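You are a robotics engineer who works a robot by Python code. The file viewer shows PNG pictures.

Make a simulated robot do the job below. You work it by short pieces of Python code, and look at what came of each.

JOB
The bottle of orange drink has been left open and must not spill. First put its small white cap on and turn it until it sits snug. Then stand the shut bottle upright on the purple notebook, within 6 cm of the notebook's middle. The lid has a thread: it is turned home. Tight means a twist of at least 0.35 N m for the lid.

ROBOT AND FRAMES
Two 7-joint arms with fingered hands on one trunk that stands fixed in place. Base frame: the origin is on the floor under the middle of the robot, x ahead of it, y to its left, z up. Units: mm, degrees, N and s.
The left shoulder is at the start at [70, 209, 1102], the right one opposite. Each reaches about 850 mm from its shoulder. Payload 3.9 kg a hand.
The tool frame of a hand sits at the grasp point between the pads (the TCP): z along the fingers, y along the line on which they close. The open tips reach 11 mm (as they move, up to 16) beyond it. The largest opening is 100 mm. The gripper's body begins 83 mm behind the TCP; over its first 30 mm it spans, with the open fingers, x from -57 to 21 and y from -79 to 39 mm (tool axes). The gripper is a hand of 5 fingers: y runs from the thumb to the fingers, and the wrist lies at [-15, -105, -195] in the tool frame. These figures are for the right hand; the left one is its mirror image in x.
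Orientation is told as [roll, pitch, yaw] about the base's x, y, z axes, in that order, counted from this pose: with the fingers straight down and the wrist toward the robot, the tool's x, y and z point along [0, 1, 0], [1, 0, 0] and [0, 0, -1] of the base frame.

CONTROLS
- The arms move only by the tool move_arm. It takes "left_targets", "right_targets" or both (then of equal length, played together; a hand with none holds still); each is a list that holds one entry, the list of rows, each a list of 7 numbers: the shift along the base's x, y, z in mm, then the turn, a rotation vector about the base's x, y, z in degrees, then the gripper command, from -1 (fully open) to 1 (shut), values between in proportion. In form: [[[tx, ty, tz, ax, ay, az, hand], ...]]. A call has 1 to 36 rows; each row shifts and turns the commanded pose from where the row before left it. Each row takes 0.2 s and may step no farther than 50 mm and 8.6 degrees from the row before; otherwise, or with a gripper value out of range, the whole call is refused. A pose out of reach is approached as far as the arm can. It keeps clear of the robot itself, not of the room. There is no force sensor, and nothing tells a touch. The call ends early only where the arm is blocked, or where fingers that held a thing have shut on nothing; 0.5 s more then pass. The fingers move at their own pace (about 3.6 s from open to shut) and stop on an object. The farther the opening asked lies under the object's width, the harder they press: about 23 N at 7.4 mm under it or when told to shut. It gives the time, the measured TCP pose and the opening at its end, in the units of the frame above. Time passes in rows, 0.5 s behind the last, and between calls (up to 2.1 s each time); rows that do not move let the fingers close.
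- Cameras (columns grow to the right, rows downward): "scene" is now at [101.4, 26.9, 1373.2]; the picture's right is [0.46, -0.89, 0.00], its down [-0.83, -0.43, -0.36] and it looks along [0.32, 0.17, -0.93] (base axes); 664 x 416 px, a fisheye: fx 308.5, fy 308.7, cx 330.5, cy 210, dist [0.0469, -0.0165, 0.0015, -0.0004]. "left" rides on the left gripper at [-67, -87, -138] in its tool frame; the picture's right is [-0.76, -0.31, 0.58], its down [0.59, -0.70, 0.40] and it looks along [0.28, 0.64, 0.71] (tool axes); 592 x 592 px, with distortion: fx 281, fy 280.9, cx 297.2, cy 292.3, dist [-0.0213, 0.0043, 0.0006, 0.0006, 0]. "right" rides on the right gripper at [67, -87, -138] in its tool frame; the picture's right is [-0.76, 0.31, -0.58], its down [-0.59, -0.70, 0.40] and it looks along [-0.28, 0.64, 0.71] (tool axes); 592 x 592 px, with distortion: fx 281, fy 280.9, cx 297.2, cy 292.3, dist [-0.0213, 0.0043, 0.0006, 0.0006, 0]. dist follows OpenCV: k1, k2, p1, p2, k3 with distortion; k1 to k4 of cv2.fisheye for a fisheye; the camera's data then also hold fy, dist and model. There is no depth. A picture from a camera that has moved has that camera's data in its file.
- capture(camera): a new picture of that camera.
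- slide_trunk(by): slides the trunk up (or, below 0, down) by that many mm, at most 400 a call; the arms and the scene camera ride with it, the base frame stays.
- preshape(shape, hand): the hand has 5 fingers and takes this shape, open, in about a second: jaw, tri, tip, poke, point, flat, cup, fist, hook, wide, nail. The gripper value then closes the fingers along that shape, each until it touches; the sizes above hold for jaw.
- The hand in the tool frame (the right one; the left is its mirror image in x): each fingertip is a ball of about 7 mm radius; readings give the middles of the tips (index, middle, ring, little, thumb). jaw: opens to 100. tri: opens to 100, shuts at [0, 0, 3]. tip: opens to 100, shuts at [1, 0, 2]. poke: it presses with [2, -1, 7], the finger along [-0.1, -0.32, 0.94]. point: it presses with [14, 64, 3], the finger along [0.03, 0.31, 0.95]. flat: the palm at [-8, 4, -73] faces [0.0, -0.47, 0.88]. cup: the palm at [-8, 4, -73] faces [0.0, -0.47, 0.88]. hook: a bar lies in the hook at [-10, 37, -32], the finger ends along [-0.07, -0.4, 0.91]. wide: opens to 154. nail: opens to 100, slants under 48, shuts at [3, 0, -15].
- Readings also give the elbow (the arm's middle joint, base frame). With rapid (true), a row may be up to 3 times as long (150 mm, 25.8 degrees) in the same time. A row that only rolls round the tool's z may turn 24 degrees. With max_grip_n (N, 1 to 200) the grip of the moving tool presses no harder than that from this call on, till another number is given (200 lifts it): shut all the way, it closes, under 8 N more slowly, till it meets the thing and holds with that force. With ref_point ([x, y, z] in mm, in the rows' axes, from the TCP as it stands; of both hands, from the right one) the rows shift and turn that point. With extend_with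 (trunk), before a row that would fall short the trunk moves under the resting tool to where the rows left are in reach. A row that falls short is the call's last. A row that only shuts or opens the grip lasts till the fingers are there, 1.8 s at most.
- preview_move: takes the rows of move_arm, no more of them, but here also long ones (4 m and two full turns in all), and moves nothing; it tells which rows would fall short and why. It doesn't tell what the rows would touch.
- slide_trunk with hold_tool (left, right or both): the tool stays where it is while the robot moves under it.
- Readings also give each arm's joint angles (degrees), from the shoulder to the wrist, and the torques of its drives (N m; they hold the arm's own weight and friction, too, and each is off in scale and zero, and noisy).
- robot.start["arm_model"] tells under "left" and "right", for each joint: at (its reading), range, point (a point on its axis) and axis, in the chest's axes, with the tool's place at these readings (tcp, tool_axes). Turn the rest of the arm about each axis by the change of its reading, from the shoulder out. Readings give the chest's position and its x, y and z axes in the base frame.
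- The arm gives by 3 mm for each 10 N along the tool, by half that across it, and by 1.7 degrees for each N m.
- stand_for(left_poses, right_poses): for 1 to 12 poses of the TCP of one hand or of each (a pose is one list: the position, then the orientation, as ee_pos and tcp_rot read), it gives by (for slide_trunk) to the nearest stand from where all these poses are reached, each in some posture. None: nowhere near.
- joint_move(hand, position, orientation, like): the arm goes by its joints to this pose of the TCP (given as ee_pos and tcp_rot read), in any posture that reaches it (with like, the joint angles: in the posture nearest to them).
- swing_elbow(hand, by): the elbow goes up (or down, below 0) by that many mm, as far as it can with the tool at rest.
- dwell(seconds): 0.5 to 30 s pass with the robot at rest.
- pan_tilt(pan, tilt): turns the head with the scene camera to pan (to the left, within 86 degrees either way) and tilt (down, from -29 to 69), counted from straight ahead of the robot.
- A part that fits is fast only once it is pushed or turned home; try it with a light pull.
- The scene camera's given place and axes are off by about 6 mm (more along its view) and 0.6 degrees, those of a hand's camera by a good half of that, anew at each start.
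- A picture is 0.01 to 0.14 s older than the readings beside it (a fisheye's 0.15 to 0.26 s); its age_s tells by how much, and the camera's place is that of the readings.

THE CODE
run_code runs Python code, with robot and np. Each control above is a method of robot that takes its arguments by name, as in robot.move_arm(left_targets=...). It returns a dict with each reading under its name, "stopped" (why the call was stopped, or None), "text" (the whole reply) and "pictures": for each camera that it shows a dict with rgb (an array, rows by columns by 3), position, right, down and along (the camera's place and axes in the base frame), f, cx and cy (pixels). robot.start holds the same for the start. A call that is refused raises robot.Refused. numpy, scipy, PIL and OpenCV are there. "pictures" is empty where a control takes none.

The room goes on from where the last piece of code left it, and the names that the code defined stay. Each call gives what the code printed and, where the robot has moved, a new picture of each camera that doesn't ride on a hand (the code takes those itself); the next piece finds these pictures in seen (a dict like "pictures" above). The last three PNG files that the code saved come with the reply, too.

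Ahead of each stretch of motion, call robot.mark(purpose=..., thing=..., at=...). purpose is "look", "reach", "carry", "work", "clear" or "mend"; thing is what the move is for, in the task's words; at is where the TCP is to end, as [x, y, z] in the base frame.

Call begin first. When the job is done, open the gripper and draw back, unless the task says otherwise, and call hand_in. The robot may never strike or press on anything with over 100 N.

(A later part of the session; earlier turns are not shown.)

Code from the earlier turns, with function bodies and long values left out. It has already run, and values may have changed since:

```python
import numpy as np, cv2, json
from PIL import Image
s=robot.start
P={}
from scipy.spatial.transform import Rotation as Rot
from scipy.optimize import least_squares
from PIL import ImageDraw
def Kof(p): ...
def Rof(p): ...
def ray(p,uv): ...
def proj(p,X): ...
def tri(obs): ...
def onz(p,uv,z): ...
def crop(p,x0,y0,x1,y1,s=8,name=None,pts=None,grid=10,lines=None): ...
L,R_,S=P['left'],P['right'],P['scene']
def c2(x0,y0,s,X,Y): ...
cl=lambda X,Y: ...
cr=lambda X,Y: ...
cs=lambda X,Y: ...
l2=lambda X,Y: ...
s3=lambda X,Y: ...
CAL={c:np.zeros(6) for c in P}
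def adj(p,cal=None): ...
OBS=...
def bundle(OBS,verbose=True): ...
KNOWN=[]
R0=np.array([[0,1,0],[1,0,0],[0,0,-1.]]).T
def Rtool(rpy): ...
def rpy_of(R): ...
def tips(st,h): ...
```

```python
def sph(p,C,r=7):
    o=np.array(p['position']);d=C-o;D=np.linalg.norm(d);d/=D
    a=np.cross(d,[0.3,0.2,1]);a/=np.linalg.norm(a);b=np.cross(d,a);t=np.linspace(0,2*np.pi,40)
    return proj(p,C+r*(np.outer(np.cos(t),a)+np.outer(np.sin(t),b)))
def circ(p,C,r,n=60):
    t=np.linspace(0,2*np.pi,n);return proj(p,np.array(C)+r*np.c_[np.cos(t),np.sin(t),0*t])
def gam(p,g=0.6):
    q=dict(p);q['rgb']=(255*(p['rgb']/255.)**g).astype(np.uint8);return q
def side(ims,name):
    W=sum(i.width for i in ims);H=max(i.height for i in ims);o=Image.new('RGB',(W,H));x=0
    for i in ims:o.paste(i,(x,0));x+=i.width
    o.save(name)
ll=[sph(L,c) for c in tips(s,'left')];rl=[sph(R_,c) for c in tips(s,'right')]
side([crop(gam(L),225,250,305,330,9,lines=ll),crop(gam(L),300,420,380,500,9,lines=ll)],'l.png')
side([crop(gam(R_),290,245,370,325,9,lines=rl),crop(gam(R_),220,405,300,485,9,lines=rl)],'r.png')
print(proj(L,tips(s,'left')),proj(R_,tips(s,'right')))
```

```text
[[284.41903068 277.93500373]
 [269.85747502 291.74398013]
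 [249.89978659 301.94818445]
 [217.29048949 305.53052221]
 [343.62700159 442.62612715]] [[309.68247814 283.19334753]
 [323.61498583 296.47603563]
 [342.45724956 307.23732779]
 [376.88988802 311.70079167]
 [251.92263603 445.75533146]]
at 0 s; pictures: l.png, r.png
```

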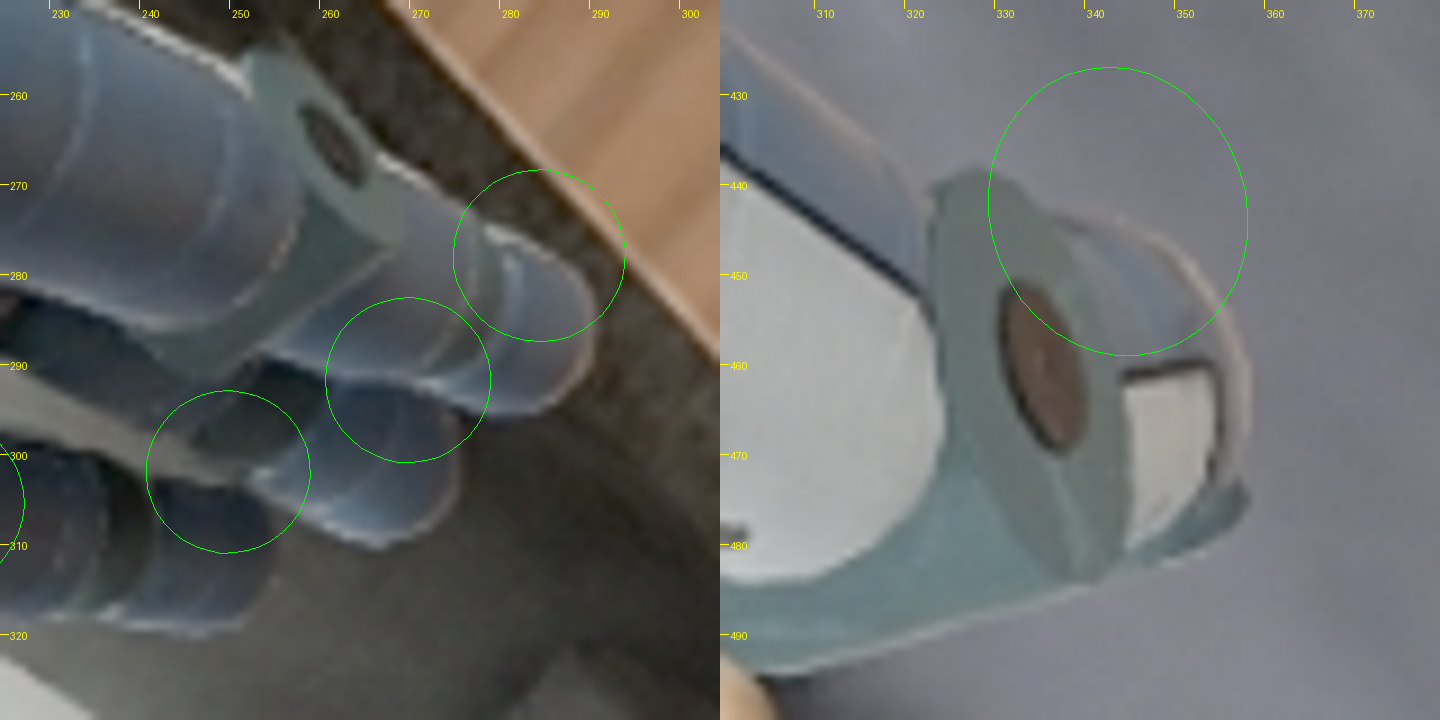

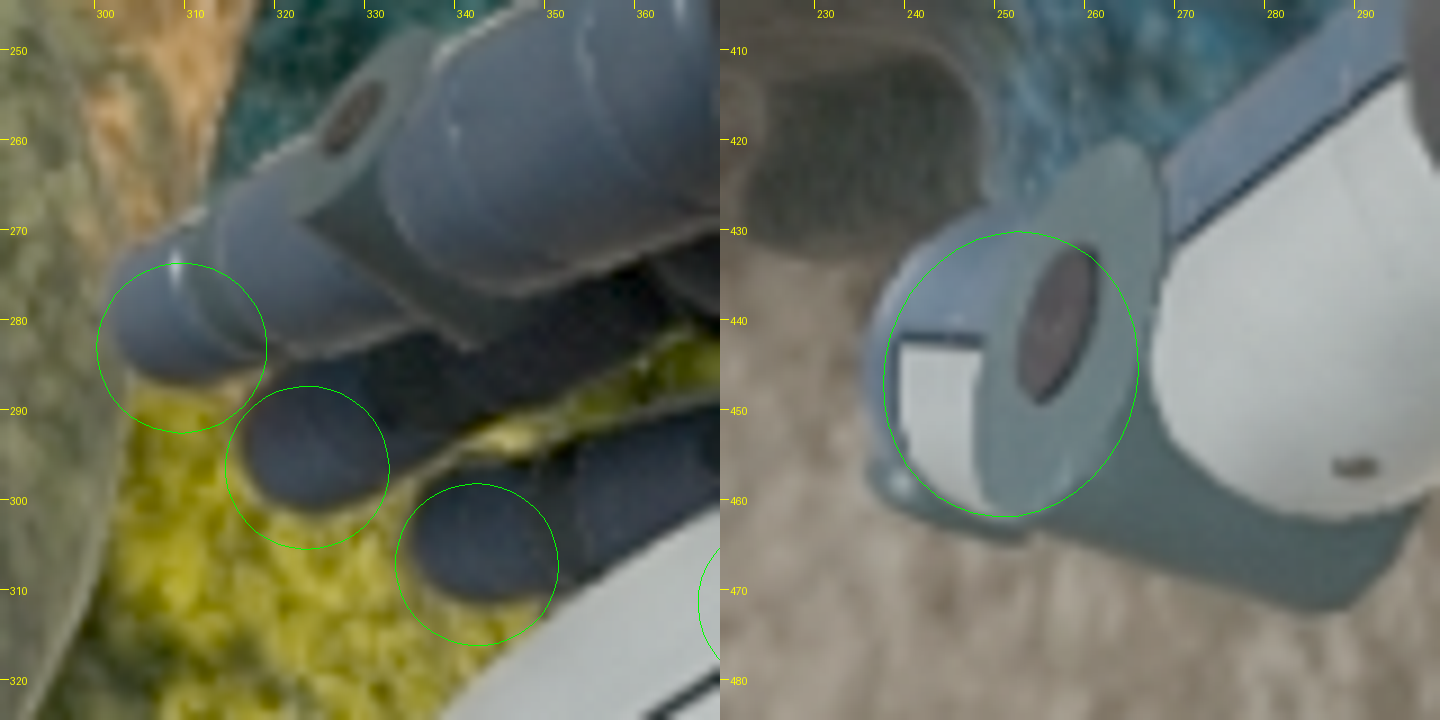

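```python
tl,tr=tips(s,'left'),tips(s,'right')
KNOWN=[(L,tl[0],(280.6,285.6),1),(L,tl[1],(266,300.5),1),(L,tl[2],(246.3,310.7),1),(L,tl[4],(341.5,462),1.5),
(R_,tr[0],(310,278.5),1),(R_,tr[1],(324.2,292.6),1),(R_,tr[2],(343,302.8),1),(R_,tr[4],(251.3,444.5),1.5),
(S,tl[4],(202.5,124.3),0.8),(S,tr[4],(459.8,144.8),0.8),(S,tl[0],(220,81),0.8)]
PT=bundle(OBS)
Sa,La,Ra=adj(S),adj(L),adj(R_)
def ortho(pa,z,x0,x1,y0,y1,res=1.0):
    xs=np.arange(x1,x0,-res);ys=np.arange(y1,y0,-res)
    YY,XX=np.meshgrid(ys,xs);X=np.c_[XX.ravel(),YY.ravel(),np.full(XX.size,z)]
    uv=proj(pa,X).astype(np.float32); uv[((X-pa['position'])@pa['along'])<=30]=-10
    im=cv2.remap(pa['rgb'],uv[:,0].reshape(XX.shape),uv[:,1].reshape(XX.shape),cv2.INTER_CUBIC)
    im=Image.fromarray(im);d=ImageDraw.Draw(im)
    for x in range(int(x0//100+1)*100,x1,100):
        for y in range(int(y0//100+1)*100,y1,100):
            u=(y1-y)/res;v=(x1-x)/res;d.line([u-4,v,u+4,v],fill='cyan');d.line([u,v-4,u,v+4],fill='cyan');d.text((u+3,v+3),f'{x},{y}',fill='cyan')
    return im
ortho(Sa,665,50,950,-250,750).save('o1.png')
ortho(La,555,450,1250,100,1000).save('o2.png')
```

```text
scene [-1.63 -0.22 10.24  0.61 -0.39 -0.53] [2.7  1.98 2.77 0.2  0.21 0.16]
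left [ 2.01 -5.75  5.75  0.1   0.06  0.2 ] [0.75 0.92 1.29 0.22 0.2  0.17]
right [-0.06  2.27  3.21 -0.2  -0.01  0.02] [0.75 0.96 1.39 0.22 0.18 0.15]
rim [789.9 348.4 731.2] [4.  1.9 3.6] [0.1, 0.2, 0.2]
cap [728.4 436.1 566.4] [4.2 2.8 5.7] [0.0, 0.2, 0.3]
pwr1 [472.6 288.5 678. ] [1.5 1.3 2.9] [0.3, 0.6, 0.4]
pwr2 [484.8 230.3 681.4] [2.1 2.6 5.6] [0.1, 0.1]
tnr [792.6 261.8 550.7] [4.6 1.9 5.8] [0.1, 0.4, 0.7]
tfr [1201.8  595.7  554. ] [14.3  7.2  9.9] [0.2, 0.1, 0.4]
tfl [941.6 943.3 545.7] [12.  15.  11.7] [0.3, 0.1, 0.7]
nbfr [499.9 106.8 676.2] [ 3.4  2.5 11.5] [0.4, 1.1]
nbnr [361.9 -51.3 671.9] [1.6 1.5 5.6] [0.1, 0.1]
m1 [433.6 163.8 682.3] [1.7 2.6 7.8] [0.4, 1.0]
m2 [474.5  95.3 685.9] [2.1 1.4 6.3] [0.0, 0.1]
m3 [424.6  65.3 683.8] [1.7 1.2 6.3] [0.2, 0.5]
m4 [383.4 134.1 678.9] [1.4 1.6 5.5] [0.2, 0.4]
paper [949.2 684.6 551.2] [9.6 7.9 9.2] [0.3, 0.4, 0.9]
paper2 [1046.9  735.2  550.7] [11.9  9.3 10. ] [0.2, 0.2, 0.3]
volm [524.8 302.7 679. ] [1.7 1.3 3. ] [0.4, 0.4]
volp [498.8 295.6 678.8] [1.6 1.3 2.8] [0.0, 0.0]
next [538.5 242.1 678.4] [1.7 1.2 2.9] [0.0, 0.0]
at 0 s; pictures: o1.png, o2.png
```

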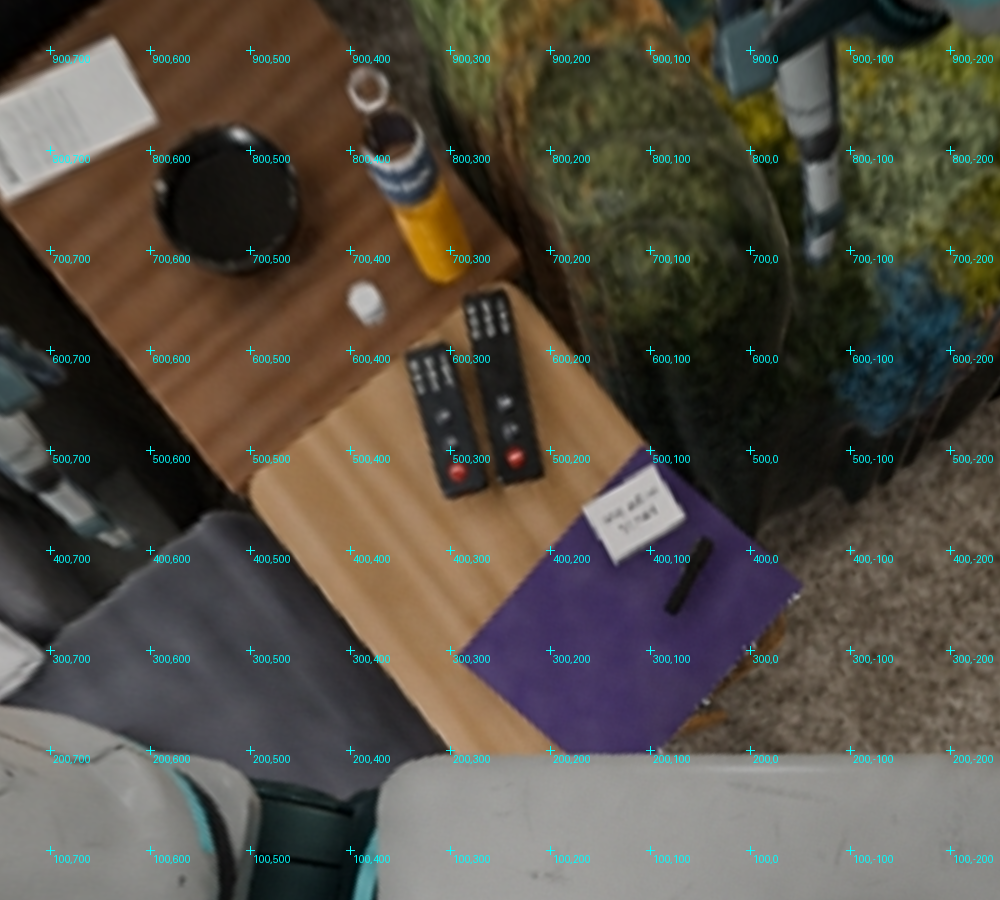

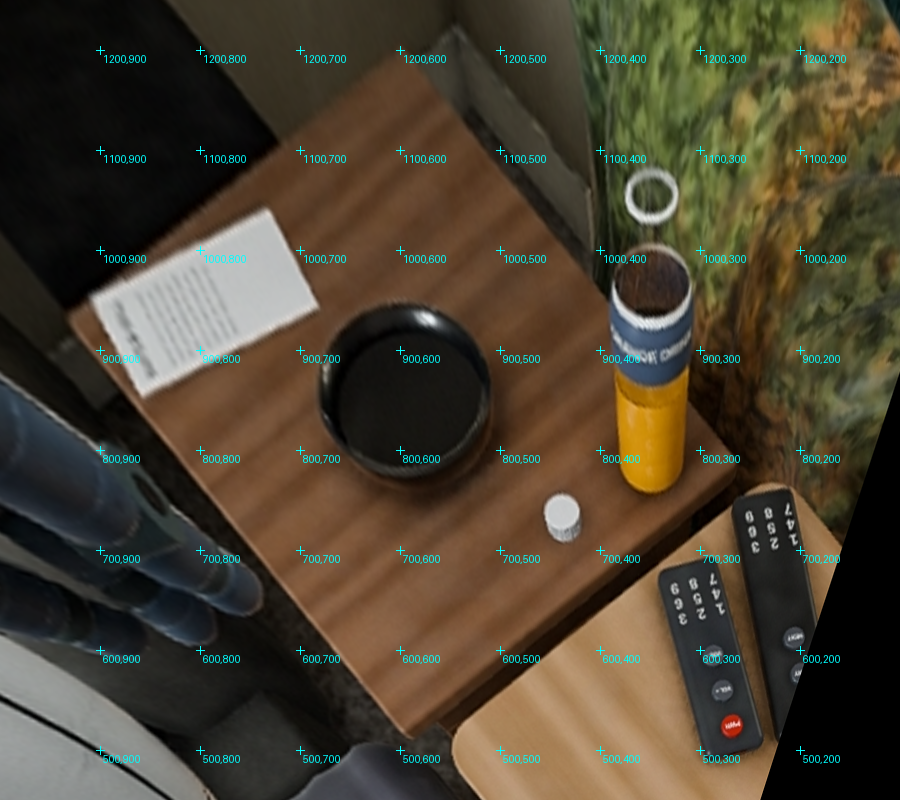

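```python
B0=PT['rim'].copy();C0=PT['cap'].copy()
def blines(pa,B,zb):
    return [circ(pa,[B[0],B[1],zb+h],r) for h,r in [(180,17),(141,28),(107,30),(3,29)]]
def clines(pa,C): return [circ(pa,C,17.3),circ(pa,C-[0,0,15],17.3)]
crop(gam(L,.8),380,85,490,245,8,'l.png',lines=blines(La,B0,551)+clines(La,C0));crop(gam(R_,.8),125,130,245,245,8,'r.png',lines=blines(Ra,B0,551)+clines(Ra,C0))
AM=s['arm_model']
def fk(h,q,chz=1101.9):
    m=AM[h];R=np.eye(3);t=np.zeros(3);pts=[];axs=[]
    for i in range(7):
        p=np.array(m['point'][i]);a=np.array(m['axis'][i]);a=a/np.linalg.norm(a)
        pts.append(R@p+t);axs.append(R@a)
        Ri=Rot.from_rotvec(a*np.radians(q[i]-m['at'][i])).as_matrix()
        t=t+R@(p-Ri@p);R=R@Ri
    o=np.array([0,0,chz])
    return R@np.array(m['tcp'])+t+o,R@np.array(m['tool_axes']).T,np.array(pts)+o,np.array(axs)
def ik(h,pos,R,q0,chz,w=0.02):
    rg=np.array(AM[h]['range'])
    def f(q):
        p,Rr,_,_=fk(h,q,chz);return np.r_[p-pos,5*np.degrees(Rot.from_matrix(Rr@R.T).as_rotvec()),w*(q-q0)]
    so=least_squares(f,np.clip(q0,rg[:,0]+1.1,rg[:,1]-1.1),bounds=(rg[:,0]+1,rg[:,1]-1))
    return so.x,np.linalg.norm(so.fun[:6])
print([m for m in dir(robot) if not m.startswith('_')])
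# tray height from its far edge and the chair's arm
for z in (650,655,660,665,670):
    a,b=onz(La,l2(760,615),z),onz(La,l2(920,450),z); c=onz(Ra,l2(100,307),z); d=onz(Sa,s3(850,354),z)
    n=np.cross(b-a,[0,0,1]);n/=np.linalg.norm(n);print(z,a,b,(c-a)@n,(d-a)@n)
```

```text
['Refused', 'start']
650 [502.4 482.6 650. ] [608.  348.6 650. ] -6.383492817141749 -2.8486222399923866
655 [500.  480.9 655. ] [604.3 348.6 655. ] -5.187187962661552 -1.605103099948842
660 [497.7 479.2 660. ] [600.7 348.6 660. ] -3.7705976149532447 -0.20405332459264172
665 [495.3 477.5 665. ] [597.  348.6 665. ] -2.571606100082025 1.040445894600144
670 [493.  475.9 670. ] [593.3 348.6 670. ] -1.2365951641859154 2.364654282575609
at 0 s; pictures: l.png, r.png
```

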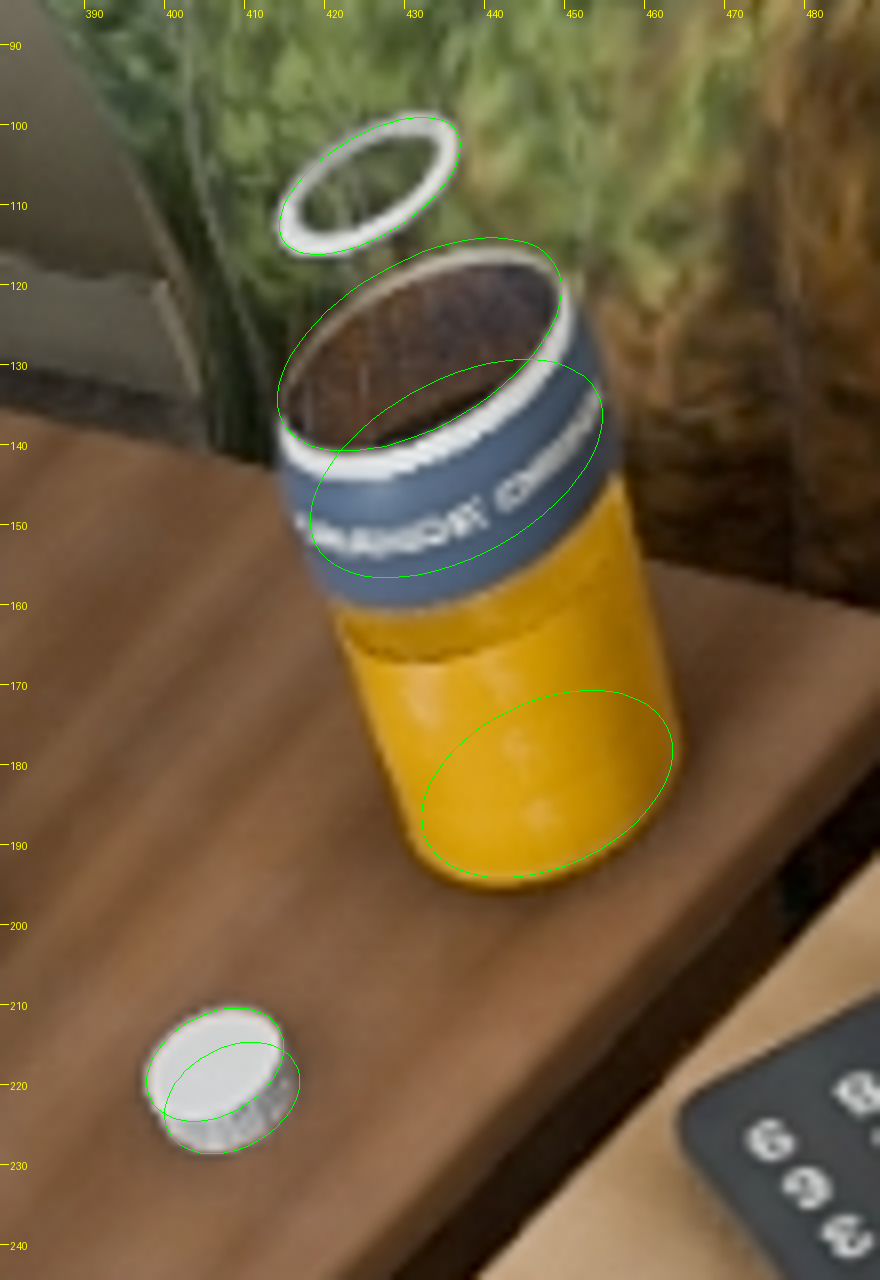

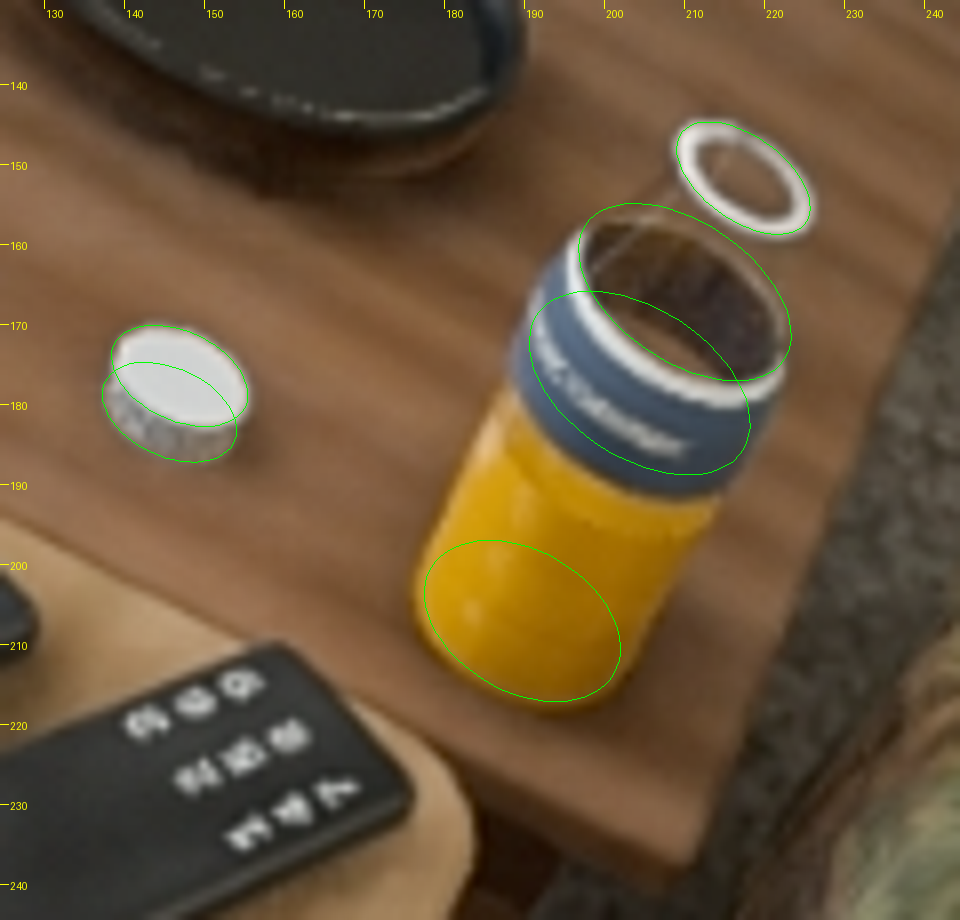

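```python
def Rside(h,az,dip):
    a,d=np.radians(az),np.radians(dip)
    z=np.array([np.cos(a)*np.cos(d),np.sin(a)*np.cos(d),-np.sin(d)])
    y=np.array([np.sin(a),-np.cos(a),0])*(1 if h=='right' else -1)
    return np.c_[np.cross(y,z),y,z]
def pose(p,R): return [float(v) for v in [*p,*rpy_of(R)]]
def show(r): print(r['text'] if isinstance(r,dict) else r)
print('right at bottle');show(robot.stand_for(right_poses=[pose([790,348,660],Rside('right',66,20))]))
print('right at cap');show(robot.stand_for(right_poses=[[728,436,563,0,0,44]]))
for az in (-30,-45,-60):
    print(az);show(robot.stand_for(left_poses=[pose([790,348,650],Rside('left',az,42))]))
for yaw in (19,45,60,75):
    print('cap',yaw);show(robot.stand_for(left_poses=[[728,436,563,0,0,yaw]]))
def longrow(p0,R0_,p1,R1,g): return [float(v) for v in [*(np.array(p1)-p0),*np.degrees(Rot.from_matrix(R1@R0_.T).as_rotvec()),g]]
def prev(h,st,wps,dz=0):
    p=np.array(st[h+'_ee_pos'])+[0,0,dz];R=Rtool(st[h+'_tcp_rot']);rows=[]
    for p1,R1 in wps: rows.append(longrow(p,R,p1,R1,-1));p=np.array(p1,float);R=R1
    return robot.preview_move(**{h+'_targets':[rows]})
r=prev('left',s,[([720,420,770],Rside('left',-45,42)),([790,348,650],Rside('left',-45,42)),([780,350,810],Rside('left',-45,42)),([430,385,800],Rside('left',-70,42)),([430,385,757],Rside('left',-70,42))],-190)
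print(r)
r=prev('right',s,[([460,280,790],Rside('right',105,15)),([430,385,760],Rside('right',105,15)),([312,145,780],Rside('right',115,15))],-190)
print(r)
```

```text
right at bottle
by: None
right at cap
by: None
-30
by: -300.0
-45
by: -300.0
-60
by: -300.0
cap 19
by: -300.0
cap 45
by: None
cap 60
by: None
cap 75
by: None
{'stopped': None, 'text': 'every row is in reach\nleft fingertips at the last pose, as now bent (base frame): [[483.0, 400.0, 951.0], [482.0, 409.0, 936.0], [478.0, 422.0, 926.0], [465.0, 445.0, 929.0], [376.0, 363.0, 945.0]]', 'every row is in reach': '', 'left fingertips at the last pose, as now bent (base frame)': [[483.0, 400.0, 951.0], [482.0, 409.0, 936.0], [478.0, 422.0, 926.0], [465.0, 445.0, 929.0], [376.0, 363.0, 945.0]], 'pictures': {}}
{'stopped': None, 'text': 'every row is in reach\nright fingertips at the last pose, as now bent (base frame): [[361.0, 170.0, 976.0], [363.0, 170.0, 959.0], [367.0, 163.0, 944.0], [373.0, 139.0, 935.0], [258.0, 123.0, 970.0]]', 'every row is in reach': '', 'right fingertips at the last pose, as now bent (base frame)': [[361.0, 170.0, 976.0], [363.0, 170.0, 959.0], [367.0, 163.0, 944.0], [373.0, 139.0, 935.0], [258.0, 123.0, 970.0]], 'pictures': {}}
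at 0 s; pictures: scene
```

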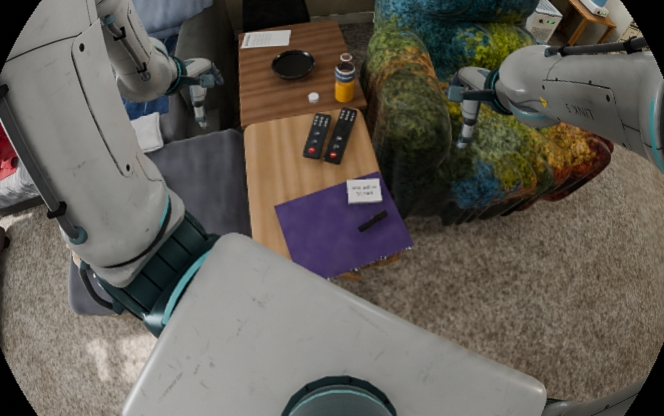

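```python
def Rtop(yaw): return Rtool([0,0,yaw])
for dz in (-180,-200,-220):
    for yaw in (0,19,35):
        r=prev('left',s,[([650,436,720],Rtop(yaw)),([728,436,640],Rtop(yaw)),([728,436,561],Rtop(yaw))],dz)
        w=np.array([728,436,561])+Rtop(yaw)@[15,-105,-195]
        print(dz,yaw,round(np.linalg.norm(w-[70,208.7,1102+dz])),r['text'].split('\n')[0])
for site in ([430,385,842],[400,350,842]):
  for dz in (-200,):
    for seq in ([20,60,100,120,140,160,180,200],[20,-20,-60,-80,-100,-120,-140,-160]):
        r=prev('left',s,[(site,Rtop(y)) for y in seq],dz)
        print(site,dz,seq,r['text'].split('left fingertips')[0])
```

```text
-180 0 626 every row is in reach
-180 19 614 every row is in reach
-180 35 614 every row is in reach
-200 0 621 every row is in reach
-200 19 609 every row is in reach
-200 35 609 every row is in reach
-220 0 617 every row is in reach
-220 19 605 every row is in reach
-220 35 605 every row is in reach
[430, 385, 842] -200 [20, 60, 100, 120, 140, 160, 180, 200] left hand would fall short: row 1, 2, 3, 4, 5, 6, 7, 8 (row 1: the arm would meet the robot's body; short by 38.0 mm and 1.0 degrees; another posture of the arm reaches the last pose; with extend_with the robot looks for a place from which the rows are in reach)

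[430, 385, 842] -200 [20, -20, -60, -80, -100, -120, -140, -160] left hand would fall short: row 1, 2, 4, 5, 6, 7, 8 (row 1: the arm would meet the robot's body; short by 38.0 mm and 1.0 degrees; another posture of the arm reaches the last pose; with extend_with the robot looks for a place from which the rows are in reach)

[400, 350, 842] -200 [20, 60, 100, 120, 140, 160, 180, 200] left hand would fall short: row 1, 2, 3, 4, 5, 6, 7, 8 (row 1: the arm would meet the robot's body; short by 79.0 mm and 2.0 degrees; another posture of the arm reaches the last pose; with extend_with the robot looks for a place from which the rows are in reach)

[400, 350, 842] -200 [20, -20, -60, -80, -100, -120, -140, -160] left hand would fall short: row 1, 2, 3, 4, 5, 6, 7, 8 (row 1: the arm would meet the robot's body; short by 79.0 mm and 2.0 degrees; another posture of the arm reaches the last pose; with extend_with the robot looks for a place from which the rows are in reach)
at 0 s; pictures: scene
```

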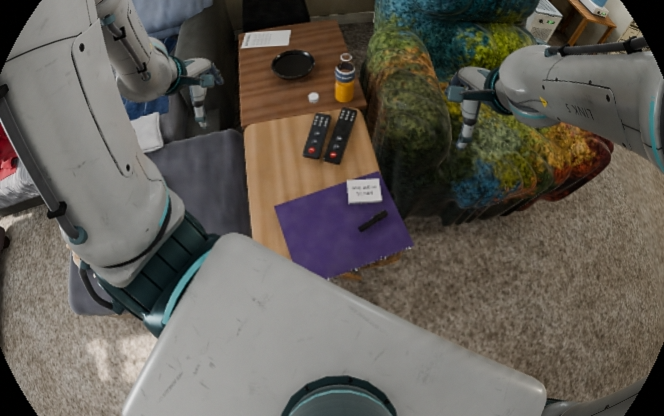

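```python
site=np.array([440,395,842.])
for dz in (-200,):
    pre=[([790,348,650],Rside('left',-45,42)),([440,395,757],Rside('left',-70,42)),([728,436,561],Rtop(25)),([650,420,860],Rtop(25))]
    for seq in ([20,60,100,120,140,160,180,200],[20,-20,-60,-80,-100,-120,-140,-160]):
        r=prev('left',s,pre+[(site,Rtop(y)) for y in seq],dz)
        print(site,dz,seq,r['text'].split('left fingertips')[0])
for dz in (-150,-100,-50,0):
    for seq in ([20,60,100,120,140,160,180,200],[20,-20,-60,-80,-100,-120,-140,-160]):
        r=prev('left',s,[(site,Rtop(y)) for y in seq],dz)
        print(site,dz,seq,r['text'].split('left fingertips')[0])
```

```text
[440. 395. 842.] -200 [20, 60, 100, 120, 140, 160, 180, 200] left hand would fall short: row 5, 6, 7, 8, 9, 10, 11, 12 (row 5: the arm would meet the robot's body; short by 7.0 mm and 0.0 degrees; another posture of the arm reaches the last pose; with extend_with the robot looks for a place from which the rows are in reach)

[440. 395. 842.] -200 [20, -20, -60, -80, -100, -120, -140, -160] left hand would fall short: row 5, 8, 9, 10, 11, 12 (row 5: the arm would meet the robot's body; short by 7.0 mm and 0.0 degrees; another posture of the arm reaches the last pose; with extend_with the robot looks for a place from which the rows are in reach)

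[440. 395. 842.] -150 [20, 60, 100, 120, 140, 160, 180, 200] left hand would fall short: row 2, 3, 4, 5, 6, 7, 8 (row 2: the arm would meet the robot's body; short by 1.0 mm and 38.0 degrees; another posture of the arm reaches the last pose; with extend_with the robot looks for a place from which the rows are in reach)

[440. 395. 842.] -150 [20, -20, -60, -80, -100, -120, -140, -160] left hand would fall short: row 5, 6, 7, 8 (row 5: joint 5 at its end (1 is at the shoulder); short by 2.0 mm and 15.0 degrees; another posture of the arm reaches the last pose; with extend_with the robot looks for a place from which the rows are in reach)

[440. 395. 842.] -100 [20, 60, 100, 120, 140, 160, 180, 200] left hand would fall short: row 2, 3, 4, 5, 6, 7, 8 (row 2: the arm would meet the robot's body; short by 0.0 mm and 24.0 degrees; another posture of the arm reaches the last pose; with extend_with the robot looks for a place from which the rows are in reach)

[440. 395. 842.] -100 [20, -20, -60, -80, -100, -120, -140, -160] left hand would fall short: row 5, 6, 7, 8 (row 5: joint 5 at its end (1 is at the shoulder); short by 2.0 mm and 3.0 degrees; another posture of the arm reaches the last pose; with extend_with the robot looks for a place from which the rows are in reach)

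[440. 395. 842.] -50 [20, 60, 100, 120, 140, 160, 180, 200] left hand would fall short: row 8 (row 8: joint 2, 7 at its end (1 is at the shoulder); short by 0.0 mm and 15.0 degrees; another posture of the arm reaches the last pose; with extend_with the robot looks for a place from which the rows are in reach)

[440. 395. 842.] -50 [20, -20, -60, -80, -100, -120, -140, -160] left hand would fall short: row 6, 7, 8 (row 6: joint 5 at its end (1 is at the shoulder); short by 1.0 mm and 10.0 degrees; another posture of the arm reaches the last pose; with extend_with the robot looks for a place from which the rows are in reach)

[440. 395. 842.] 0 [20, 60, 100, 120, 140, 160, 180, 200] left hand would fall short: row 2 (row 2: the arm would meet the robot's body; short by 0.0 mm and 6.0 degrees; another posture of the arm reaches the last pose; with extend_with the robot looks for a place from which the rows are in reach)

[440. 395. 842.] 0 [20, -20, -60, -80, -100, -120, -140, -160] left hand would fall short: row 7, 8 (row 7: joint 5 at its end (1 is at the shoulder); short by 2.0 mm and 12.0 degrees; another posture of the arm reaches the last pose; with extend_with the robot looks for a place from which the rows are in reach)
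at 0 s; pictures: scene
```

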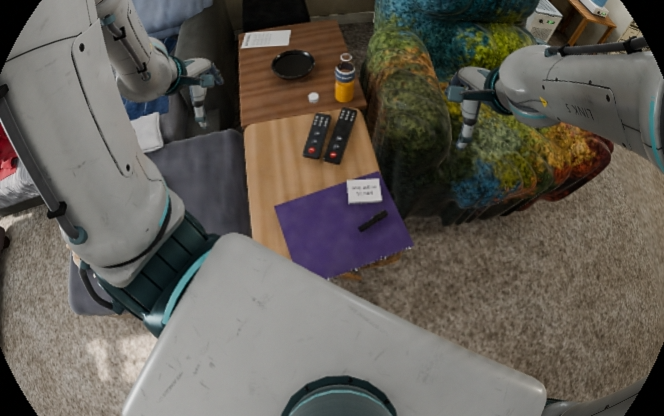

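```python
def swivel(h,pts):
    sh,e,w=pts[1],pts[3],pts[5];u=(w-sh)/np.linalg.norm(w-sh)
    up=np.array([0,0,1.])-u*u[2];up/=np.linalg.norm(up);out=np.cross(up,u)*(1 if h=='left' else -1)
    return np.degrees(np.arctan2((e-sh)@out,(e-sh)@up))
def iks(h,pos,R,q0,chz,sw):
    def f(q):
        p,Rr,pts,_=fk(h,q,chz);return np.r_[p-pos,5*np.degrees(Rot.from_matrix(Rr@R.T).as_rotvec()),swivel(h,pts)-sw,0.01*(q-q0)]
    so=least_squares(f,q0);return so.x,np.linalg.norm(so.fun[:6])
np.set_printoptions(suppress=True,linewidth=200)
for h in('left','right'):print(h,swivel(h,fk(h,AM[h]['at'])[2]))
for chz in (902,1050):
  for sw in (45,70,100):
    print('chest',chz,'swivel',sw)
    out={}
    for seq in (range(20,181,10),range(20,-141,-10)):
        q=np.array(AM['left']['at'])
        for y in seq:
            q,e=iks('left',site,Rtop(y),q,chz,sw);out[y]=(q.round(),round(e,1),fk('left',q,chz)[2][3].round())
    for y in range(180,-141,-40):print(y,*out[y])
```

```text
left -11.312557383920375
right -11.659165183067415
chest 902 swivel 45
180 [ 149.   40.   17.   78. -288.  156.  298.] 0.0 [ 210.  389. 1080.]
140 [ 157.   40.   17.   93. -295.  141.  280.] 0.0 [ 186.  386. 1099.]
100 [ 171.   41.   10.  111. -293.  116.  268.] 0.0 [ 132.  394. 1116.]
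60 [ 191.   40.   -5.  124. -286.   82.  249.] 0.0 [  58.  398. 1121.]
20 [ 203.   36.  -22.  126. -259.   47.  208.] 0.0 [   9.  388. 1121.]
-20 [ 199.   38.  -28.  115. -213.   47.  129.] 0.0 [  22.  395. 1118.]
-60 [ 186.   44.  -22.   98. -208.   78.   75.] 0.0 [  78.  416. 1104.]
-100 [ 166.   47.   -5.   82. -226.  112.   31.] 0.0 [ 147.  420. 1085.]
-140 [ 151.   44.   10.   73. -258.  143.  -18.] 0.0 [ 197.  405. 1073.]
chest 902 swivel 70
180 [ 145.   49.   30.   80.   41. -180.  282.] 6.1 [ 205.  418. 1051.]
140 [ 148.   52.   34.   94.   20. -180.  251.] 2.4 [ 190.  427. 1050.]
100 [ 158.   62.   33.  111.  -30. -149.  189.] 0.0 [ 149.  454. 1034.]
60 [ 191.   64.    4.  124.  -62. -109.  127.] 0.0 [  74.  467. 1034.]
20 [216.  58. -23. 126. -66. -71.  66.] 0.0 [   9.  459. 1034.]
-20 [215.  57. -29. 115. -35. -61.  -0.] 0.0 [   8.  459. 1034.]
-60 [196.  63. -15.  98.  -6. -85. -41.] 0.0 [  63.  469. 1030.]
-100 [ 163.   64.   16.   82.   12. -120.  -58.] 0.0 [ 137.  464. 1021.]
-140 [ 141.   59.   38.   73.   33. -161.  -58.] 0.0 [ 193.  445. 1016.]
chest 902 swivel 100
180 [ 324.  126. -146.   83.   38. -180.  286.] 17.2 [ 198.  431. 1037.]
140 [ 328.  125. -144.   95.   18. -180.  252.] 11.1 [ 186.  435. 1042.]
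100 [ 325.  111. -130.  111.   -8. -180.  217.] 5.8 [156. 470. 992.]
60 [ 262.   94.  -57.  124.  -56. -148.  146.] 0.0 [119. 494. 911.]
20 [ 275.   80.  -70.  126.  -70. -102.   77.] 0.0 [ 48. 497. 910.]
-20 [268.  78. -65. 115. -51. -87.  20.] 0.0 [ 35. 496. 916.]
-60 [ 234.   86.  -34.   98.  -23. -104.  -18.] 0.0 [ 82. 497. 924.]
-100 [ 111.   78.   88.   82.    4. -139.  -31.] 0.0 [152. 485. 931.]
-140 [ 129.   66.   59.   76.   44. -180.  -32.] 9.5 [190. 461. 979.]
chest 1050 swivel 45
180 [ 134.   46.   19.   84.   -4. -123.  232.] 0.0 [ 238.  409. 1175.]
140 [ 141.   44.   18.   99.  -28. -116.  203.] 0.0 [ 226.  404. 1197.]
100 [154.  46.   9. 116. -57. -98. 172.] 0.0 [ 187.  412. 1219.]
60 [172.  48.  -9. 130. -88. -71. 135.] 0.0 [ 124.  426. 1234.]
20 [ 188.   48.  -30.  132. -103.  -35.   85.] 0.0 [  69.  431. 1235.]
-20 [190.  50. -36. 121. -27. -23. -34.] 0.0 [  65.  440. 1224.]
-60 [176.  55. -25. 103.   4. -57. -76.] 0.0 [ 109.  452. 1203.]
-100 [153.  56.  -3.  87.  10. -91. -92.] 0.0 [ 171.  447. 1180.]
-140 [ 137.   51.   13.   79.    9. -115. -107.] 0.0 [ 219.  427. 1168.]
chest 1050 swivel 70
180 [ 117.   61.   50.   84.   -5. -146.  257.] 0.0 [ 222.  449. 1108.]
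140 [ 123.   62.   47.   99.  -26. -145.  227.] 0.0 [ 212.  452. 1118.]
100 [ 139.   67.   33.  116.  -58. -127.  185.] 0.0 [ 172.  468. 1129.]
60 [179.  72.  -7. 130. -89. -96. 136.] 0.0 [ 101.  483. 1136.]
20 [ 216.   67.  -46.  132. -100.  -57.   78.] 0.0 [  32.  482. 1137.]
-20 [221.  67. -53. 121. -60. -42.  -2.] 0.0 [  24.  483. 1132.]
-60 [198.  74. -32. 103. -23. -67. -53.] 0.0 [  73.  490. 1121.]
-100 [ 147.   74.   20.   87.   -7. -100.  -73.] 0.0 [ 143.  483. 1110.]
-140 [ 121.   66.   45.   79.   -1. -129.  -87.] 0.0 [ 199.  462. 1104.]
chest 1050 swivel 100
180 [ 455.   66. -279.   85.   15. -180.  292.] 4.9 [ 214.  460. 1059.]
140 [ 461.   68. -285.   99.   -3. -180.  259.] 4.6 [ 205.  464. 1068.]
100 [ 425.   75. -245.  116.  -32. -180.  221.] 1.4 [ 164.  481. 1020.]
60 [ 351.   80. -170.  130.  -91. -125.  136.] 0.0 [ 92. 493. 999.]
20 [ 303.   71. -122.  132. -100.  -85.   73.] 0.0 [ 21. 490. 999.]
-20 [ 300.   70. -117.  121.  -73.  -71.   11.] 0.0 [  13.  488. 1001.]
-60 [ 323.   78. -138.  103.  -41.  -89.  -31.] 0.0 [  64.  495. 1006.]
-100 [ 401.   79. -216.   87.  -20. -121.  -50.] 0.0 [ 136.  488. 1011.]
-140 [ 428.   69. -242.   79.    5. -163.  -50.] 0.0 [ 193.  468. 1014.]
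at 0 s; pictures: none, as the robot has not moved
```

```python
def arm4(h,W,chz,sw,q0):
    def f(q4):
        pts=fk(h,np.r_[q4,0,0,0],chz)[2];return np.r_[pts[5]-W,swivel(h,pts)-sw]
    so=least_squares(f,q0);q=so.x;_,_,pts,ax=fk(h,np.r_[q,0,0,0],chz);return q,pts[3],ax[4],np.linalg.norm(so.fun)
a7t={h:np.array(AM[h]['tool_axes'])@np.array(AM[h]['axis'][6]) for h in AM};print(a7t)
for st_ in ([440,395,842],[490,410,842]):
  for chz in (1052,1102,1142):
    print(st_,chz)
    for y in (180,140,100,60,20,-20,-60,-100,-140):
        W=np.array(st_)+Rtop(y)@[15,-105,-195];q=np.array([160,0,-40,120.]);o=''
        for sw in (-15,0,15,30,45):
            q,e,a5,er=arm4('left',W,chz,sw,q);b=np.degrees(np.arccos(a5@(Rtop(y)@a7t['left'])))
            o+=f' | {sw}: q1 {q[0]:.0f} q2 {q[1]:.0f} b {b:.0f}'
        print(y,o)
```

```text
{'left': array([ 0.00008856, -0.60178476, -0.79857152]), 'right': array([-0.0000188 ,  0.60177256,  0.79866036])}
[440, 395, 842] 1052
180  | -15: q1 132 q2 4 b 85 | 0: q1 136 q2 14 b 85 | 15: q1 138 q2 25 b 88 | 30: q1 137 q2 35 b 93 | 45: q1 134 q2 46 b 99
140  | -15: q1 140 q2 -3 b 66 | 0: q1 143 q2 8 b 70 | 15: q1 144 q2 20 b 77 | 30: q1 144 q2 33 b 85 | 45: q1 141 q2 44 b 94
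100  | -15: q1 149 q2 -7 b 40 | 0: q1 153 q2 6 b 49 | 15: q1 155 q2 19 b 59 | 30: q1 155 q2 33 b 70 | 45: q1 153 q2 46 b 82
60  | -15: q1 156 q2 -7 b 11 | 0: q1 161 q2 6 b 23 | 15: q1 165 q2 20 b 36 | 30: q1 169 q2 34 b 48 | 45: q1 172 q2 48 b 61
20  | -15: q1 156 q2 -2 b 21 | 0: q1 164 q2 10 b 10 | 15: q1 171 q2 22 b 8 | 30: q1 179 q2 35 b 18 | 45: q1 188 q2 48 b 30
-20  | -15: q1 151 q2 6 b 46 | 0: q1 160 q2 16 b 34 | 15: q1 169 q2 27 b 24 | 30: q1 178 q2 39 b 18 | 45: q1 189 q2 50 b 20
-60  | -15: q1 144 q2 12 b 67 | 0: q1 152 q2 22 b 58 | 15: q1 159 q2 33 b 52 | 30: q1 167 q2 44 b 49 | 45: q1 175 q2 55 b 49
-100  | -15: q1 136 q2 14 b 83 | 0: q1 142 q2 24 b 78 | 15: q1 146 q2 34 b 75 | 30: q1 150 q2 45 b 74 | 45: q1 152 q2 56 b 76
-140  | -15: q1 131 q2 11 b 91 | 0: q1 135 q2 20 b 89 | 15: q1 138 q2 30 b 88 | 30: q1 139 q2 41 b 90 | 45: q1 137 q2 51 b 94
[440, 395, 842] 1102
180  | -15: q1 126 q2 5 b 80 | 0: q1 129 q2 16 b 80 | 15: q1 131 q2 26 b 83 | 30: q1 130 q2 37 b 88 | 45: q1 126 q2 47 b 94
140  | -15: q1 133 q2 -2 b 61 | 0: q1 136 q2 10 b 66 | 15: q1 137 q2 22 b 72 | 30: q1 136 q2 34 b 80 | 45: q1 133 q2 45 b 90
100  | -15: q1 142 q2 -6 b 36 | 0: q1 145 q2 7 b 45 | 15: q1 146 q2 20 b 55 | 30: q1 146 q2 34 b 67 | 45: q1 144 q2 47 b 79
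60  | -15: q1 147 q2 -4 b 13 | 0: q1 152 q2 9 b 25 | 15: q1 156 q2 23 b 36 | 30: q1 159 q2 37 b 48 | 45: q1 162 q2 51 b 60
20  | -15: q1 148 q2 2 b 24 | 0: q1 155 q2 15 b 17 | 15: q1 162 q2 27 b 15 | 30: q1 170 q2 40 b 21 | 45: q1 180 q2 53 b 30
-20  | -15: q1 144 q2 10 b 44 | 0: q1 153 q2 21 b 32 | 15: q1 162 q2 33 b 21 | 30: q1 171 q2 44 b 12 | 45: q1 183 q2 55 b 14
-60  | -15: q1 138 q2 16 b 63 | 0: q1 145 q2 26 b 54 | 15: q1 152 q2 37 b 47 | 30: q1 160 q2 48 b 44 | 45: q1 168 q2 60 b 44
-100  | -15: q1 130 q2 17 b 79 | 0: q1 135 q2 27 b 73 | 15: q1 140 q2 37 b 70 | 30: q1 143 q2 48 b 70 | 45: q1 144 q2 58 b 71
-140  | -15: q1 125 q2 13 b 86 | 0: q1 129 q2 22 b 84 | 15: q1 131 q2 32 b 84 | 30: q1 131 q2 42 b 85 | 45: q1 128 q2 52 b 89
[440, 395, 842] 1142
180  | -15: q1 121 q2 7 b 76 | 0: q1 124 q2 17 b 77 | 15: q1 125 q2 27 b 80 | 30: q1 124 q2 37 b 85 | 45: q1 119 q2 47 b 91
140  | -15: q1 127 q2 -1 b 58 | 0: q1 130 q2 11 b 62 | 15: q1 131 q2 22 b 69 | 30: q1 130 q2 34 b 77 | 45: q1 125 q2 46 b 87
100  | -15: q1 135 q2 -5 b 33 | 0: q1 138 q2 8 b 42 | 15: q1 139 q2 21 b 53 | 30: q1 139 q2 35 b 65 | 45: q1 136 q2 48 b 76
60  | -15: q1 140 q2 -2 b 16 | 0: q1 144 q2 11 b 27 | 15: q1 147 q2 25 b 38 | 30: q1 150 q2 39 b 49 | 45: q1 152 q2 53 b 59
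20  | -15: q1 141 q2 6 b 28 | 0: q1 147 q2 18 b 22 | 15: q1 154 q2 31 b 21 | 30: q1 162 q2 44 b 24 | 45: q1 171 q2 57 b 31
-20  | -15: q1 138 q2 14 b 43 | 0: q1 146 q2 25 b 32 | 15: q1 155 q2 37 b 20 | 30: q1 164 q2 49 b 10 | 45: q1 177 q2 60 b 10
-60  | -15: q1 132 q2 19 b 60 | 0: q1 139 q2 29 b 51 | 15: q1 146 q2 40 b 44 | 30: q1 153 q2 52 b 41 | 45: q1 161 q2 63 b 41
-100  | -15: q1 124 q2 19 b 75 | 0: q1 129 q2 29 b 70 | 15: q1 133 q2 39 b 67 | 30: q1 135 q2 50 b 67 | 45: q1 135 q2 60 b 69
-140  | -15: q1 119 q2 15 b 82 | 0: q1 123 q2 24 b 80 | 15: q1 125 q2 34 b 80 | 30: q1 124 q2 43 b 82 | 45: q1 121 q2 53 b 86
[490, 410, 842] 1052
180  | -15: q1 123 q2 8 b 93 | 0: q1 126 q2 16 b 94 | 15: q1 127 q2 25 b 96 | 30: q1 125 q2 33 b 100 | 45: q1 122 q2 42 b 105
140  | -15: q1 132 q2 -0 b 72 | 0: q1 135 q2 10 b 76 | 15: q1 136 q2 21 b 82 | 30: q1 134 q2 31 b 89 | 45: q1 130 q2 42 b 97
100  | -15: q1 142 q2 -5 b 45 | 0: q1 146 q2 7 b 52 | 15: q1 147 q2 20 b 61 | 30: q1 147 q2 32 b 71 | 45: q1 144 q2 45 b 82
60  | -15: q1 150 q2 -5 b 13 | 0: q1 154 q2 8 b 24 | 15: q1 158 q2 21 b 36 | 30: q1 160 q2 35 b 48 | 45: q1 161 q2 49 b 60
20  | -15: q1 151 q2 0 b 18 | 0: q1 158 q2 12 b 6 | 15: q1 164 q2 25 b 7 | 30: q1 170 q2 38 b 18 | 45: q1 176 q2 51 b 30
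-20  | -15: q1 146 q2 8 b 45 | 0: q1 154 q2 19 b 34 | 15: q1 161 q2 30 b 25 | 30: q1 168 q2 42 b 20 | 45: q1 176 q2 53 b 23
-60  | -15: q1 137 q2 15 b 69 | 0: q1 144 q2 25 b 61 | 15: q1 150 q2 35 b 56 | 30: q1 155 q2 46 b 53 | 45: q1 159 q2 57 b 53
-100  | -15: q1 127 q2 18 b 88 | 0: q1 132 q2 26 b 84 | 15: q1 135 q2 35 b 82 | 30: q1 136 q2 45 b 81 | 45: q1 135 q2 54 b 82
-140  | -15: q1 121 q2 15 b 99 | 0: q1 124 q2 23 b 97 | 15: q1 125 q2 31 b 97 | 30: q1 125 q2 39 b 98 | 45: q1 121 q2 46 b 101
[490, 410, 842] 1102
180  | -15: q1 117 q2 9 b 88 | 0: q1 120 q2 17 b 89 | 15: q1 120 q2 26 b 91 | 30: q1 119 q2 34 b 95 | 45: q1 114 q2 42 b 100
140  | -15: q1 126 q2 1 b 68 | 0: q1 128 q2 11 b 72 | 15: q1 129 q2 22 b 77 | 30: q1 128 q2 32 b 84 | 45: q1 123 q2 42 b 93
100  | -15: q1 136 q2 -4 b 40 | 0: q1 138 q2 8 b 48 | 15: q1 140 q2 21 b 58 | 30: q1 139 q2 33 b 68 | 45: q1 135 q2 46 b 79
60  | -15: q1 142 q2 -2 b 12 | 0: q1 146 q2 10 b 24 | 15: q1 149 q2 24 b 35 | 30: q1 151 q2 37 b 47 | 45: q1 152 q2 51 b 58
20  | -15: q1 143 q2 4 b 20 | 0: q1 150 q2 16 b 11 | 15: q1 156 q2 29 b 11 | 30: q1 161 q2 42 b 19 | 45: q1 168 q2 55 b 29
-20  | -15: q1 139 q2 12 b 43 | 0: q1 147 q2 23 b 32 | 15: q1 154 q2 34 b 22 | 30: q1 161 q2 46 b 16 | 45: q1 169 q2 58 b 17
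-60  | -15: q1 131 q2 18 b 65 | 0: q1 138 q2 28 b 58 | 15: q1 143 q2 38 b 52 | 30: q1 148 q2 49 b 49 | 45: q1 151 q2 60 b 49
-100  | -15: q1 122 q2 20 b 84 | 0: q1 126 q2 28 b 80 | 15: q1 128 q2 37 b 77 | 30: q1 129 q2 46 b 77 | 45: q1 126 q2 55 b 78
-140  | -15: q1 115 q2 17 b 95 | 0: q1 118 q2 24 b 93 | 15: q1 119 q2 32 b 93 | 30: q1 117 q2 40 b 94 | 45: q1 113 q2 47 b 97
[490, 410, 842] 1142
180  | -15: q1 112 q2 10 b 86 | 0: q1 114 q2 18 b 86 | 15: q1 114 q2 26 b 89 | 30: q1 112 q2 34 b 92 | 45: q1 108 q2 42 b 97
140  | -15: q1 120 q2 2 b 65 | 0: q1 123 q2 12 b 69 | 15: q1 123 q2 22 b 74 | 30: q1 121 q2 32 b 81 | 45: q1 116 q2 42 b 90
100  | -15: q1 130 q2 -3 b 38 | 0: q1 132 q2 9 b 46 | 15: q1 133 q2 22 b 55 | 30: q1 132 q2 34 b 66 | 45: q1 128 q2 46 b 76
60  | -15: q1 135 q2 -1 b 13 | 0: q1 139 q2 12 b 24 | 15: q1 142 q2 25 b 36 | 30: q1 143 q2 39 b 47 | 45: q1 143 q2 52 b 57
20  | -15: q1 137 q2 7 b 22 | 0: q1 143 q2 19 b 16 | 15: q1 148 q2 32 b 15 | 30: q1 153 q2 45 b 21 | 45: q1 159 q2 58 b 29
-20  | -15: q1 134 q2 15 b 42 | 0: q1 141 q2 26 b 31 | 15: q1 147 q2 38 b 21 | 30: q1 154 q2 49 b 13 | 45: q1 161 q2 61 b 14
-60  | -15: q1 126 q2 21 b 63 | 0: q1 132 q2 30 b 55 | 15: q1 137 q2 41 b 49 | 30: q1 140 q2 51 b 46 | 45: q1 142 q2 62 b 46
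-100  | -15: q1 116 q2 22 b 81 | 0: q1 120 q2 30 b 77 | 15: q1 122 q2 39 b 75 | 30: q1 121 q2 48 b 74 | 45: q1 118 q2 56 b 76
-140  | -15: q1 110 q2 18 b 92 | 0: q1 112 q2 25 b 90 | 15: q1 112 q2 33 b 90 | 30: q1 111 q2 40 b 91 | 45: q1 106 q2 47 b 94
at 0 s; pictures: none, as the robot has not moved
```

```python
def fitcirc(obs,x0):
    def f(x):
        r=[]
        for pa,uvs in obs:
            for uv in uvs:
                o,d=ray(pa,uv);X=o+d*(x[2]-o[2])/d[2];r.append(np.hypot(*(X[:2]-x[:2]))-x[3])
        return r
    so=least_squares(f,x0);return so.x.round(1),np.abs(so.fun).max().round(1)
print('plate',fitcirc([(La,[l2(*u) for u in [(623,435),(712,355),(745,388),(660,469),(660,375),(720,440)]]),(Ra,[l2(*u) for u in [(237,212),(272,188),(382,272),(350,298),(340,212),(270,265)]])],[818,566,588,82]))
print('chair feet',onz(Ra,l2(340,792),0),onz(Ra,l2(465,862),0),onz(Sa,s3(1340,672),0))
for z in (550,650,750): print('chair arm front if z',z,onz(Ra,l2(490,728),z),onz(Sa,s3(1270,510),z))
Rc=Rtop(19)@Rot.from_euler('yx',[0,0],degrees=True).as_matrix()
def Rcap(yaw,pitch=4,roll=0): return Rtool([roll,-pitch,yaw])
for roll in (0,7,-7):
    R=Rcap(15,4,roll);print(roll,(R@[15,-105,-195]).round(),[(R@t)[2].round(1) for t in ([-6,23,2],[11,23,4],[27,20,0],[0,-25,3])])
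wps=[([720,434,900-200],Rcap(15,4,7)),([728,436,563],Rcap(15,4,7)),([735,425,775],Rcap(20,4,7)),([790,348,775],Rcap(25,4,7)),([790,348,740],Rcap(25,4,7)),([790,348,740],Rcap(10,4,7)),([790,348,740],Rcap(-12,4,7)),
([770,350,790],Rcap(0,4,0)),([740,395,720],Rside('left',-45,42)),([790,348,648],Rside('left',-45,42))]
for p,R in wps: print(round(np.linalg.norm(p+R@[15,-105,-195]-[70,208.7,902])),end=' ')
show(prev('left',s,wps,-200))
```

```text
plate (array([828.8, 580.5, 581. ,  83.6]), np.float64(2.5))
chair feet [670.6 -14.1   0. ] [ 783.1 -257.6    0. ] [ 788.1 -237.7    0. ]
chair arm front if z 550 [686.4 -31.9 550. ] [644.7  -1.4 550. ]
chair arm front if z 650 [633.4 -22.2 650. ] [578.3   2.5 650. ]
chair arm front if z 750 [580.3 -12.5 750. ] [511.8   6.4 750. ]
0 [-118.  -16.  187.] [np.float64(-0.4), np.float64(-2.4), np.float64(1.4), np.float64(-4.7)]
7 [-112.  -39.  188.] [np.float64(-1.1), np.float64(-1.0), np.float64(4.7), np.float64(-4.7)]
-7 [-124.    7.  184.] [np.float64(0.4), np.float64(-3.7), np.float64(-1.9), np.float64(-4.7)]
569 597 585 625 622 615 623 607 538 580 every row is in reach
left fingertips at the last pose, as now bent (base frame): [[831.0, 384.0, 852.0], [827.0, 391.0, 837.0], [817.0, 402.0, 827.0], [796.0, 418.0, 830.0], [750.0, 305.0, 846.0]]
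at 0 s; pictures: scene
```

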